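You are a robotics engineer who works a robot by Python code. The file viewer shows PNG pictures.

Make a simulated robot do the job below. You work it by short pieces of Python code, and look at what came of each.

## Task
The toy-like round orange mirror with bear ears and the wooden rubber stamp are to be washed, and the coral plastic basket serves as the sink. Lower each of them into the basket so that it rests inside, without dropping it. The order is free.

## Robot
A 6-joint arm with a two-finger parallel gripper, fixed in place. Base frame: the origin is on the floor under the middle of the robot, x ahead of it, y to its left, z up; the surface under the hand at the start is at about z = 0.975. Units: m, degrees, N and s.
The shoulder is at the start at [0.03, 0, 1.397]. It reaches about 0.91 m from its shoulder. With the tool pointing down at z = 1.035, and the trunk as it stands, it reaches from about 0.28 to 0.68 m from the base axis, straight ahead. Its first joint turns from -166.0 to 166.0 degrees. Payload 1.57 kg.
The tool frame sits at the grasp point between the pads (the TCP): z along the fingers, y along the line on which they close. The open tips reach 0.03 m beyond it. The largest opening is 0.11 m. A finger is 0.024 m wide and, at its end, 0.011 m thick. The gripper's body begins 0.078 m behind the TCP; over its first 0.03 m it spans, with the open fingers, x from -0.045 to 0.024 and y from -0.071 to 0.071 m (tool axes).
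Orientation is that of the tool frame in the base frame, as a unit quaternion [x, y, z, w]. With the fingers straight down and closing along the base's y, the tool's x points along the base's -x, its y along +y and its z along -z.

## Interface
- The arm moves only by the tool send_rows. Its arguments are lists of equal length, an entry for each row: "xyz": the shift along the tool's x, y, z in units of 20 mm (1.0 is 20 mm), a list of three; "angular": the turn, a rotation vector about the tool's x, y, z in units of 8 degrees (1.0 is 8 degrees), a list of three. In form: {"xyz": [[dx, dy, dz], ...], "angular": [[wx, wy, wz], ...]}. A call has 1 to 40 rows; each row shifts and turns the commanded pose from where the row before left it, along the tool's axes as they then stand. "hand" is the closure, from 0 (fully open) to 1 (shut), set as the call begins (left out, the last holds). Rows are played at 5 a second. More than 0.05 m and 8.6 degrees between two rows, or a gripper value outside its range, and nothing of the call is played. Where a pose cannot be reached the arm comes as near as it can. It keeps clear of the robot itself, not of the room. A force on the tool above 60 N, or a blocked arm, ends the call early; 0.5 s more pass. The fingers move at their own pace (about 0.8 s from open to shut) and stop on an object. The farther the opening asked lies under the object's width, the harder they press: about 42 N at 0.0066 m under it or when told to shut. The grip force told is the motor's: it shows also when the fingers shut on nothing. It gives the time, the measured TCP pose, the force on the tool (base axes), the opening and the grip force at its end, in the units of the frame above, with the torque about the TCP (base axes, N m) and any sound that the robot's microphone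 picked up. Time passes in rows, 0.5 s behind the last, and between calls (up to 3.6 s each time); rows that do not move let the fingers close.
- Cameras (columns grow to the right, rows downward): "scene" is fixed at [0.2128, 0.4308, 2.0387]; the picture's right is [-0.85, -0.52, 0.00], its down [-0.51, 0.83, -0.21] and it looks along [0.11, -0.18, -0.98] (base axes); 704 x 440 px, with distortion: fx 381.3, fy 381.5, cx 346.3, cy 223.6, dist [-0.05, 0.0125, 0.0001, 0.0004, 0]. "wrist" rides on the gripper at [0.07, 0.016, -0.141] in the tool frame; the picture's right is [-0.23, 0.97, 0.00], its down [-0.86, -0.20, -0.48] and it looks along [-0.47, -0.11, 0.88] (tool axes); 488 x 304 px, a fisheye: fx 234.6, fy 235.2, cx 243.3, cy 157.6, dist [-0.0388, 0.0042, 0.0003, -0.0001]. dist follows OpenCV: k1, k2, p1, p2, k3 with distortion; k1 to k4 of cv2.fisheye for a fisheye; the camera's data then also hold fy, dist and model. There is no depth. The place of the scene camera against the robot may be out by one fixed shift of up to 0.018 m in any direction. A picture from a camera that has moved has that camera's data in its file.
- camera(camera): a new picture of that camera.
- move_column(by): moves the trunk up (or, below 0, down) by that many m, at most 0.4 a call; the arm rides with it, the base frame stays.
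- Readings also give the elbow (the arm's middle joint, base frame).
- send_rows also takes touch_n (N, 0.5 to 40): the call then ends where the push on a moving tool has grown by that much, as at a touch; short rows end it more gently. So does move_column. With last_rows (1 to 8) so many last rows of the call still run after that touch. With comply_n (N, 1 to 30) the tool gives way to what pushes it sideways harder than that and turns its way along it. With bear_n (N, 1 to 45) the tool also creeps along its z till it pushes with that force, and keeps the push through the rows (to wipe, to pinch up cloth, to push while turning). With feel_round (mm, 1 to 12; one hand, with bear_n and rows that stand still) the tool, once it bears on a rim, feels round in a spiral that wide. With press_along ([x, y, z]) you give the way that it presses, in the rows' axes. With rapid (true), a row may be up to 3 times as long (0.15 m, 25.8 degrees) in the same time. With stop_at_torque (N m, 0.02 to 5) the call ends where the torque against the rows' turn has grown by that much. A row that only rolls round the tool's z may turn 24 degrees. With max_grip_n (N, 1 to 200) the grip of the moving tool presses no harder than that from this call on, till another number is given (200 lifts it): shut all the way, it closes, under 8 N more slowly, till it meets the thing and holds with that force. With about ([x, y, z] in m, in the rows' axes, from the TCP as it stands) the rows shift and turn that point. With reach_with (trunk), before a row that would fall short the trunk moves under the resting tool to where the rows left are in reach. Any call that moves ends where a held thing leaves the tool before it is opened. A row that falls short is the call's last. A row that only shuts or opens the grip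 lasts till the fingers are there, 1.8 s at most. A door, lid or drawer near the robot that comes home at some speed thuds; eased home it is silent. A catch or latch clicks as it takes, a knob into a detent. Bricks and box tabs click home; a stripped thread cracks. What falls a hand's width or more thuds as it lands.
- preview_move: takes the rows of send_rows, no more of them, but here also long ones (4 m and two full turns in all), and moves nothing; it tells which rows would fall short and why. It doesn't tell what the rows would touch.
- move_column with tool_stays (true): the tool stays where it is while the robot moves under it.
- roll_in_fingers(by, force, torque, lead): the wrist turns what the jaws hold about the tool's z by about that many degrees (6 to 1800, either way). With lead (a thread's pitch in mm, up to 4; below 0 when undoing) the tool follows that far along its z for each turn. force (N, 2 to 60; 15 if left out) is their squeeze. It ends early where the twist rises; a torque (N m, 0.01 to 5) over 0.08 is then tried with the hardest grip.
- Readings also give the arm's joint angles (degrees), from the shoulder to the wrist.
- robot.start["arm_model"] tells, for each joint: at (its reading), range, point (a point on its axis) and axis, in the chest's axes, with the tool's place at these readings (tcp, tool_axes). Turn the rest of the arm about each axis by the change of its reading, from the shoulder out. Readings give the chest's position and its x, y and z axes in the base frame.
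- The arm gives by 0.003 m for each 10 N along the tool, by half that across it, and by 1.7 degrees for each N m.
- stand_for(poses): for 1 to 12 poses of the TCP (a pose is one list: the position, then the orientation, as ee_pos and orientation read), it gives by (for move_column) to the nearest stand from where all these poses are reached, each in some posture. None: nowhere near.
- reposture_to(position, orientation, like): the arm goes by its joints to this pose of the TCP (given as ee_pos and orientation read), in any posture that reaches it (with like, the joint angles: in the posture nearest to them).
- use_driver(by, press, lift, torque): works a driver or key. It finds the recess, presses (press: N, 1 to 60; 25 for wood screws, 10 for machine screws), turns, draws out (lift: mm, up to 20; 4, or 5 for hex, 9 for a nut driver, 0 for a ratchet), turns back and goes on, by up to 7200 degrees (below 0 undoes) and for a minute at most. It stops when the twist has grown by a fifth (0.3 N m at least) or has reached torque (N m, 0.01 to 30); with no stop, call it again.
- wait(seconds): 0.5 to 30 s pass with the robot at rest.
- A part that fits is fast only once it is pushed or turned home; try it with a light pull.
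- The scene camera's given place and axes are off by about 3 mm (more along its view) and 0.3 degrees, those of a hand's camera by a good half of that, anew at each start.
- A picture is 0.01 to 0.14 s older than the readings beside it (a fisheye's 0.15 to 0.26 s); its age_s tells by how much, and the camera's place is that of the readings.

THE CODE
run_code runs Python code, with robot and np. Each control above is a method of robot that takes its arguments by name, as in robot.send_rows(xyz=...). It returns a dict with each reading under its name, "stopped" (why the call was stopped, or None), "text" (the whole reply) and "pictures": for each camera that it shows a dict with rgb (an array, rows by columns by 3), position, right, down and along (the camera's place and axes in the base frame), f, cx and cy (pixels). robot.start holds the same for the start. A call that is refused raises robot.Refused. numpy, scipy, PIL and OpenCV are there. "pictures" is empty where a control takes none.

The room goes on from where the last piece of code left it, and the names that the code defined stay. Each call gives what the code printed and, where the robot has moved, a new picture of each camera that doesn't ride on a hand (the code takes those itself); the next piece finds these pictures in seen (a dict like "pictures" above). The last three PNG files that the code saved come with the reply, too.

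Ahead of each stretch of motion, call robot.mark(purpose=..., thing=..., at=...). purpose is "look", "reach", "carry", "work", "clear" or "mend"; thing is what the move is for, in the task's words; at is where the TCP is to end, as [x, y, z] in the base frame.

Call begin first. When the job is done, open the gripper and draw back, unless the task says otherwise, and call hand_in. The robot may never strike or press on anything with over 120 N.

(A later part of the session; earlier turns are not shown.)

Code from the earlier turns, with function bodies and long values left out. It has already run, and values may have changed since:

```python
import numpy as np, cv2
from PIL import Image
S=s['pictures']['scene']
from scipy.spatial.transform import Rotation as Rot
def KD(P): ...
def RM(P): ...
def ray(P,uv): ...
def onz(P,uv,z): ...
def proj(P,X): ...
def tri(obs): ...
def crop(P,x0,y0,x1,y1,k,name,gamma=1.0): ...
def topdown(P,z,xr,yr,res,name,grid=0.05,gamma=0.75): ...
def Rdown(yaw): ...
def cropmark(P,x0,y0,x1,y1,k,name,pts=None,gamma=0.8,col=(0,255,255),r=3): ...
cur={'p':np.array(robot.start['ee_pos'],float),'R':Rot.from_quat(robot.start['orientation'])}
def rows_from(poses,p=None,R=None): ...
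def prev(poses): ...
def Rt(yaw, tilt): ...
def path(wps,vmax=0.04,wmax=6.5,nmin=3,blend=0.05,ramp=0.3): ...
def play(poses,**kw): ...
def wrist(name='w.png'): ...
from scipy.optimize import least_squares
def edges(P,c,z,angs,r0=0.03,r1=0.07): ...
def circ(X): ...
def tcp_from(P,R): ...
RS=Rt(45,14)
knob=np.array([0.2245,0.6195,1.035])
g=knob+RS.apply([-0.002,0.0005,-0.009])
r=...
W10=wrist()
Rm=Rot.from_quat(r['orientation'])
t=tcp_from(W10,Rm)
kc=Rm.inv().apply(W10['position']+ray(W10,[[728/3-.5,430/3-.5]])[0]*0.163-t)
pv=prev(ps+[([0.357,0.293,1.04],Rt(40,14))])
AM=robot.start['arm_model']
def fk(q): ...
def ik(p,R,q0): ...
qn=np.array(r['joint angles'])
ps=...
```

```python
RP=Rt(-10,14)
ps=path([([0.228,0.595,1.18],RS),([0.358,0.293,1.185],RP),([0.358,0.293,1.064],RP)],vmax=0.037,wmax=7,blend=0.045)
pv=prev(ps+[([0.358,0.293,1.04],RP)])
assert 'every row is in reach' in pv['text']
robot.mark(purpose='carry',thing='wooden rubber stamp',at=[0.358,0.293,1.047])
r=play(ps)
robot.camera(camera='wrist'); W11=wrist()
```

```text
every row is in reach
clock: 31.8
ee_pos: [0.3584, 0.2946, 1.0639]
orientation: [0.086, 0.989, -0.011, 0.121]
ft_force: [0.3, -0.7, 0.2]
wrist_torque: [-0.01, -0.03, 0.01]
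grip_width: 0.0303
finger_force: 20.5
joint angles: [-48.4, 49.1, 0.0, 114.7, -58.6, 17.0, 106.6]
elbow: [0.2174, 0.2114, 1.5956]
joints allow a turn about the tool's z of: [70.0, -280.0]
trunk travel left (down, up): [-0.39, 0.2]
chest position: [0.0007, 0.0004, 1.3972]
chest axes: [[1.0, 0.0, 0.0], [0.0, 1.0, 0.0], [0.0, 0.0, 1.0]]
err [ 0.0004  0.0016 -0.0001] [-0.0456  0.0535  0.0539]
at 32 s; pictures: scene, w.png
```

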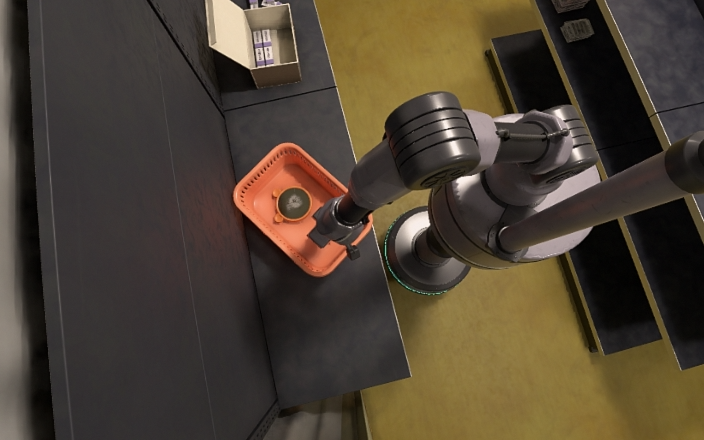

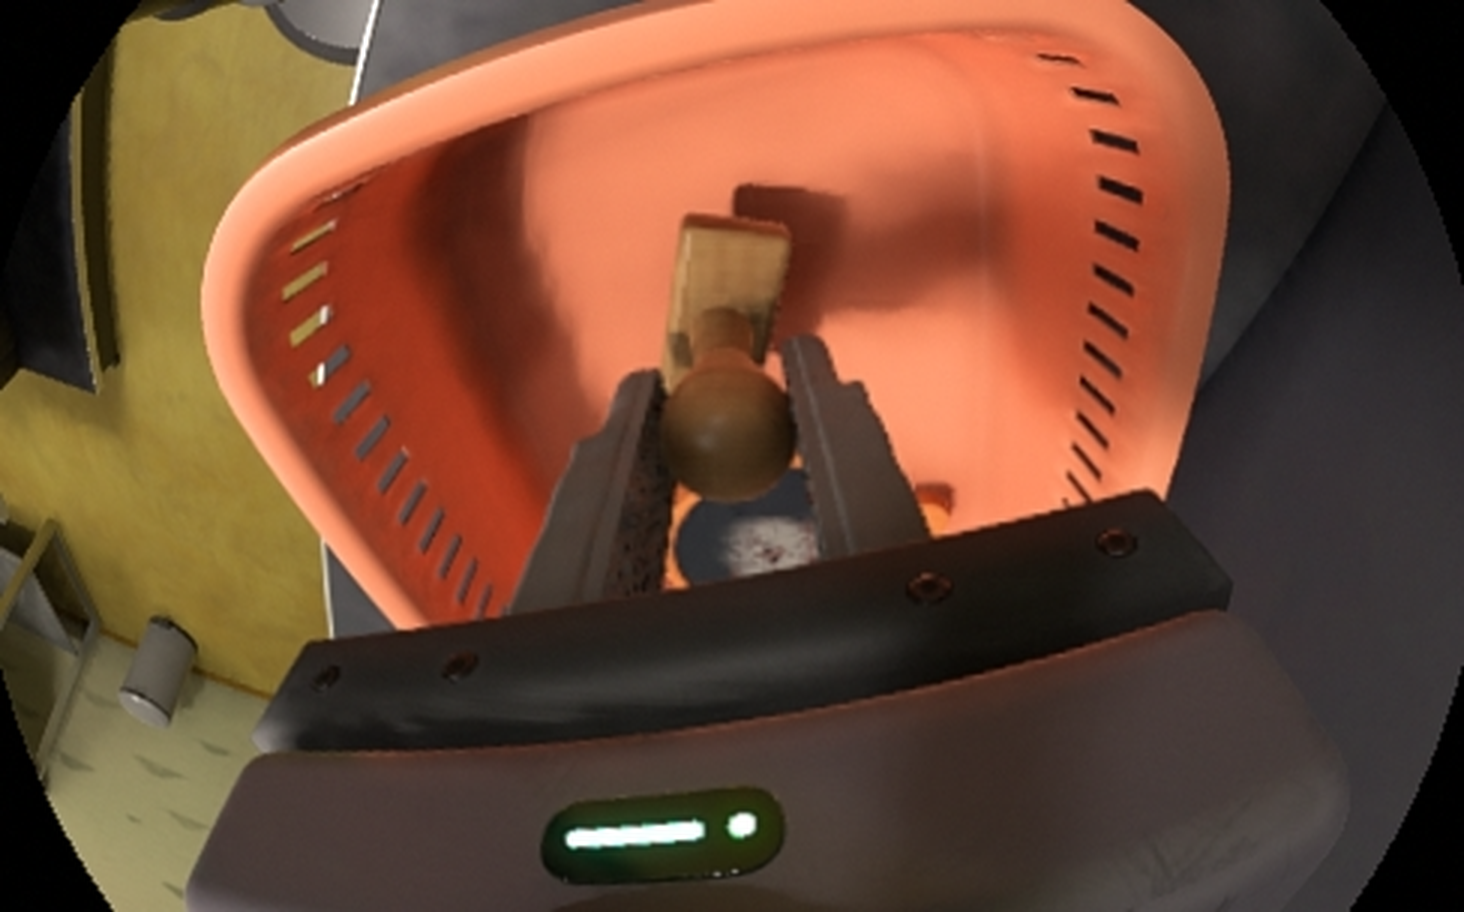

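```python
zs=1.064-np.cumsum([4,4,3,2,2,1.5,1.5,1.5,1.5,1.5,1.5])/1000
r=play([(np.array([0.358,0.293,z]),RP) for z in zs],touch_n=2)
W12=wrist()
```

```text
clock: 34.0
ee_pos: [0.3586, 0.2947, 1.0462]
orientation: [0.085, 0.989, -0.011, 0.121]
ft_force: [-0.4, 0.0, 0.5]
wrist_torque: [0.01, -0.01, 0.01]
grip_width: 0.0303
finger_force: 20.3
joint angles: [-48.4, 52.0, 0.0, 113.6, -64.2, 15.9, 112.9]
elbow: [0.226, 0.2207, 1.5781]
joints allow a turn about the tool's z of: [60.0, -290.0]
trunk travel left (down, up): [-0.39, 0.2]
chest position: [0.0006, 0.0002, 1.3971]
chest axes: [[1.0, 0.0, 0.0001], [0.0, 1.0, 0.0001], [-0.0001, -0.0001, 1.0]]
stopped in row 8: the force on the tool changed by as much as was asked; the commanded pose now lies on the row's line, as far along as the tool got
err [0.0006 0.0017 0.0062] [-0.0595  0.0547  0.1672]
at 34 s; pictures: scene, w.png
```

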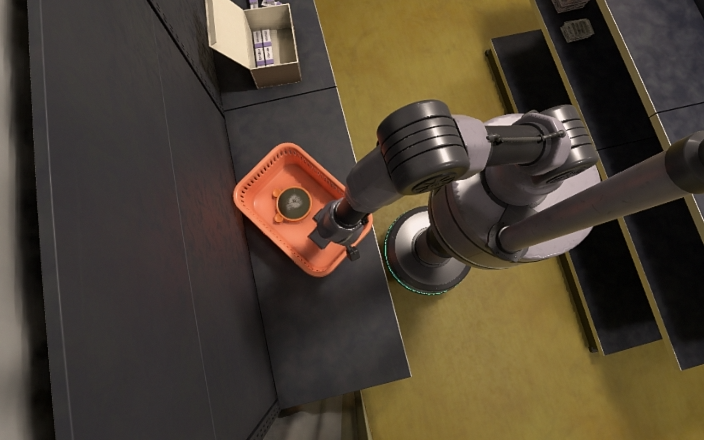

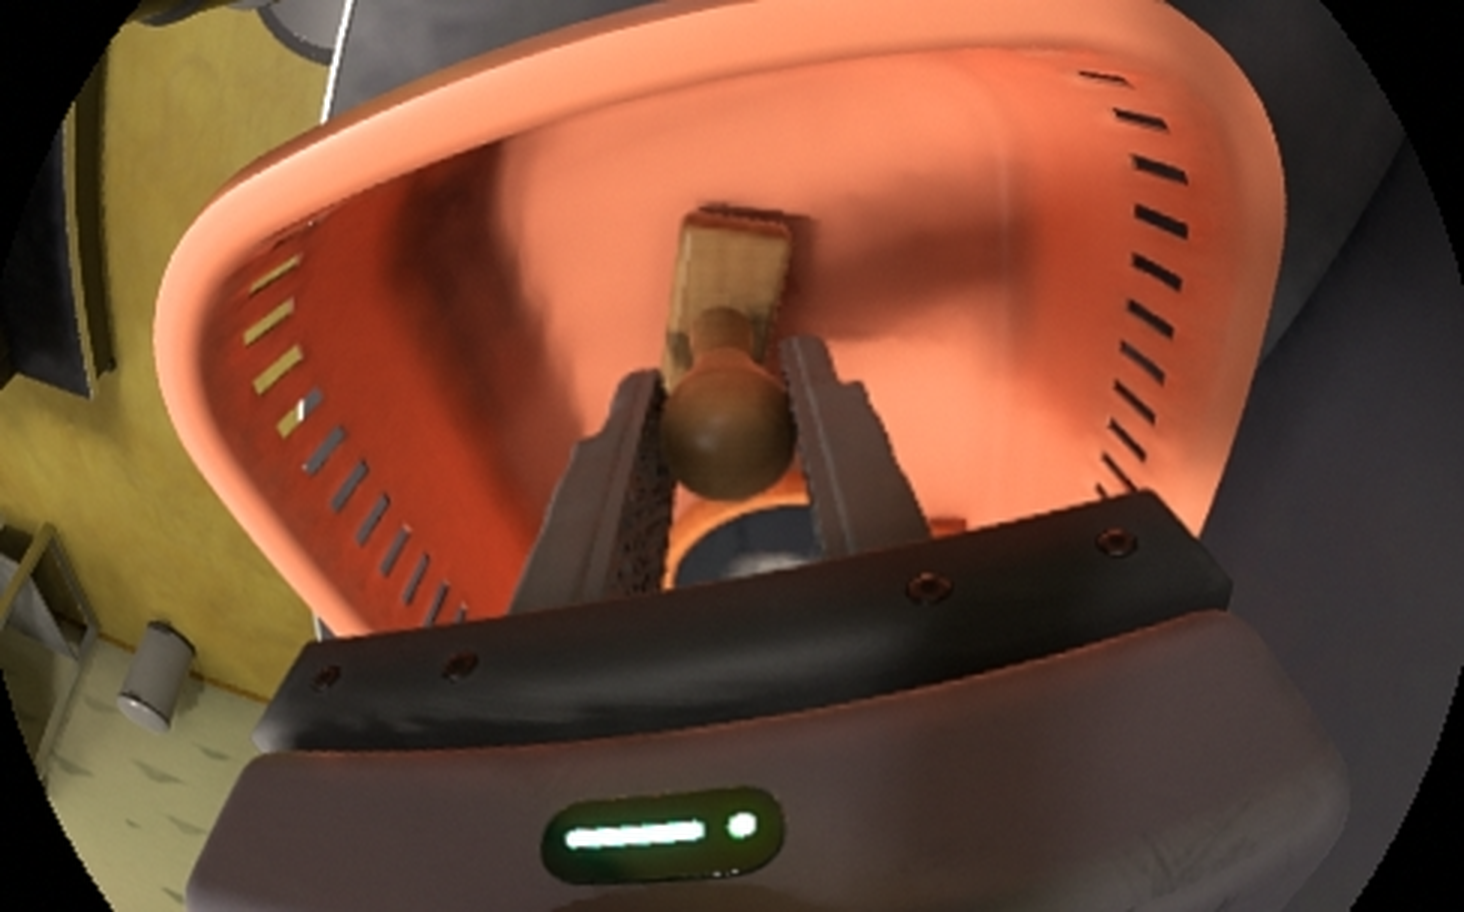

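```python
robot.mark(purpose='clear',thing='wooden rubber stamp',at=[0.358,0.294,1.24])
r=play([(cur['p'],cur['R'])],hand=0)
r=play(path([([0.358,0.294,1.24],RP)],vmax=0.04))
robot.camera(camera='wrist'); W13=wrist()
S3=robot.camera(camera='scene')['pictures']['scene']
Image.fromarray(np.hstack([S['rgb'][0:300,190:400],S3['rgb'][0:300,190:400]])).resize((1260,900),Image.LANCZOS).save('a.png')
```

```text
clock: 34.9
ee_pos: [0.3586, 0.2946, 1.0462]
orientation: [0.085, 0.989, -0.011, 0.121]
ft_force: [0.5, -0.9, 0.5]
mean force: [-0.16, 0.03, 0.11]
wrist_torque: [0.03, 0.05, 0.01]
grip_width: 0.1101
finger_force: 0.0
joint angles: [-48.4, 52.0, 0.0, 113.6, -64.1, 15.9, 112.8]
elbow: [0.226, 0.2207, 1.5781]
joints allow a turn about the tool's z of: [60.0, -290.0]
trunk travel left (down, up): [-0.39, 0.2]
chest position: [0.0007, 0.0003, 1.3971]
chest axes: [[1.0, 0.0, 0.0], [0.0, 1.0, 0.0], [0.0, 0.0, 1.0]]
err [ 0.     -0.0001  0.    ] [0. 0. 0.]
clock: 37.0
ee_pos: [0.3588, 0.2928, 1.2406]
orientation: [0.085, 0.989, -0.011, 0.121]
ft_force: [0.2, 0.0, 0.5]
wrist_torque: [0.02, 0.0, -0.04]
grip_width: 0.1101
finger_force: 0.0
joint angles: [-48.2, 24.2, 0.0, 115.8, -31.6, 40.0, 64.8]
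elbow: [0.1466, 0.1295, 1.6964]
joints allow a turn about the tool's z of: [100.0, -230.0]
trunk travel left (down, up): [-0.39, 0.2]
chest position: [0.0006, 0.0003, 1.3971]
chest axes: [[1.0, 0.0, 0.0], [0.0, 1.0, 0.0], [0.0, 0.0, 1.0]]
err [ 0.0008 -0.0012  0.0006] [-0.0595  0.0547  0.1672]
at 37 s; pictures: scene, w.png, a.png
```

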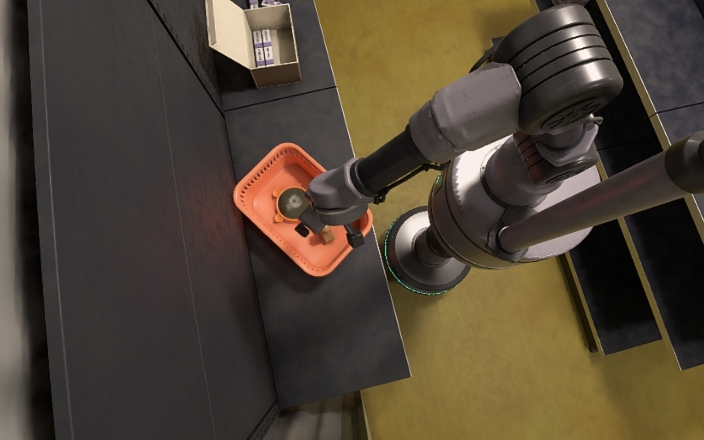

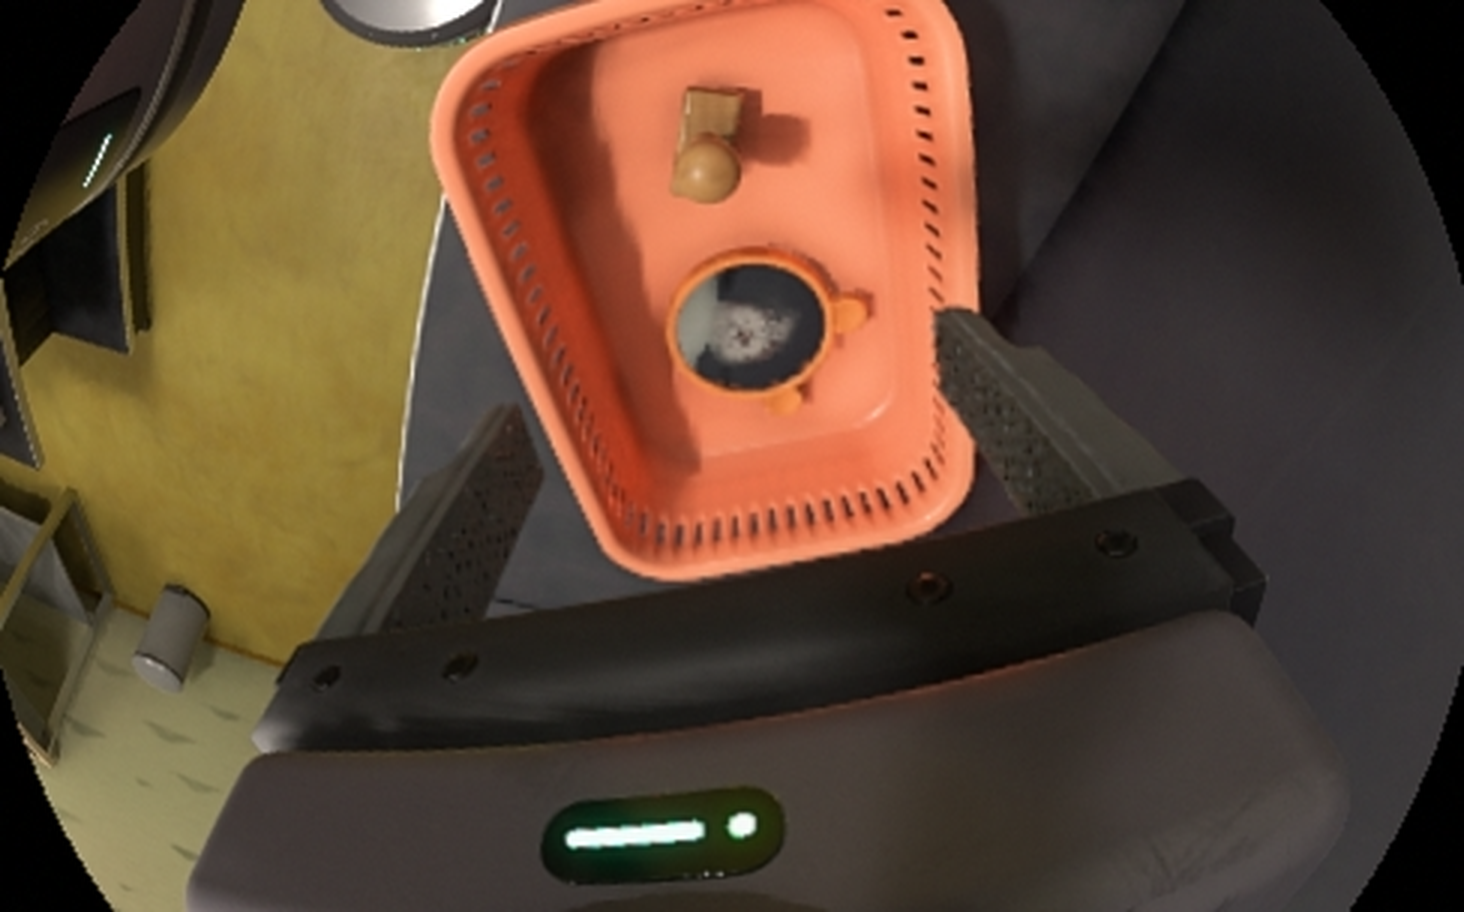

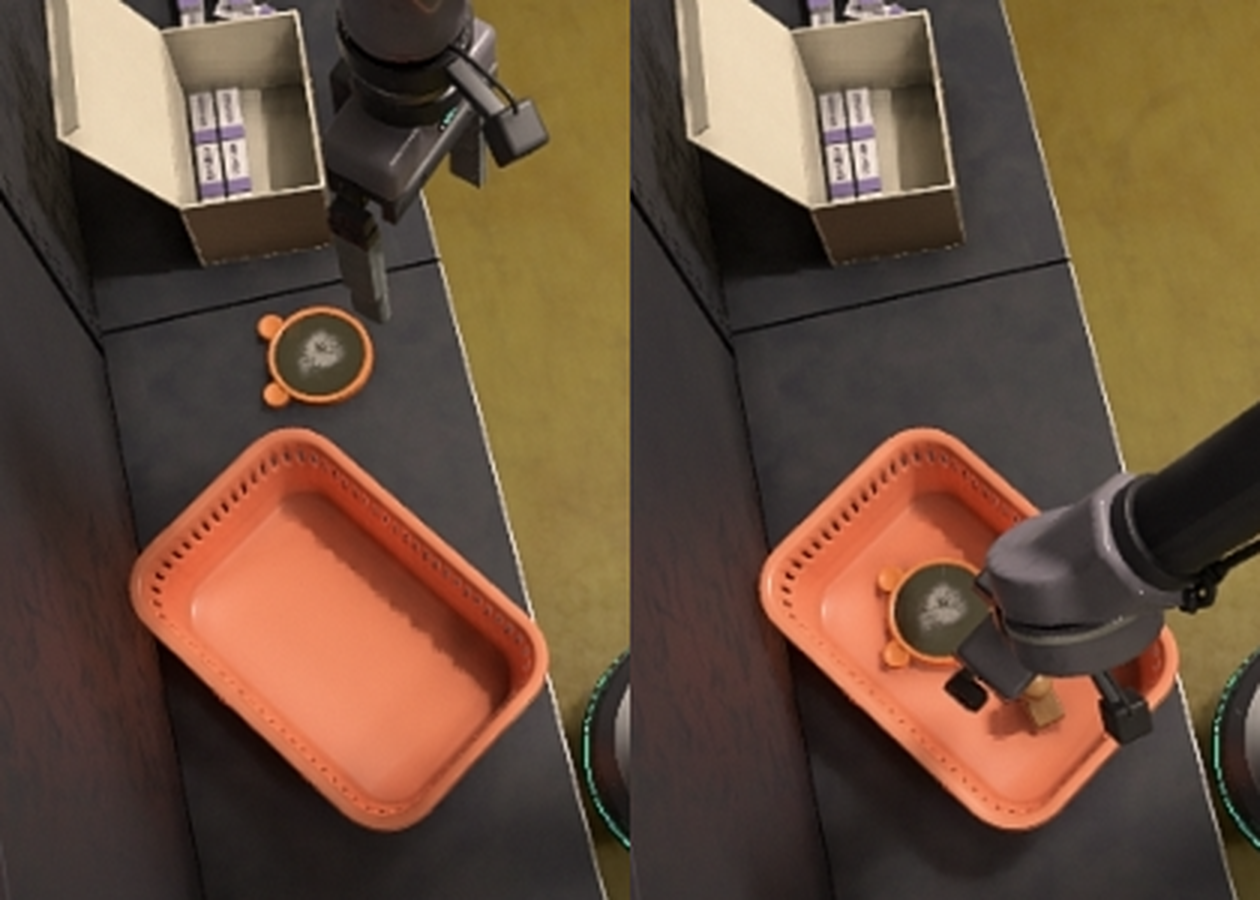

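Request:
hand_in()

```text
Handed in.
```

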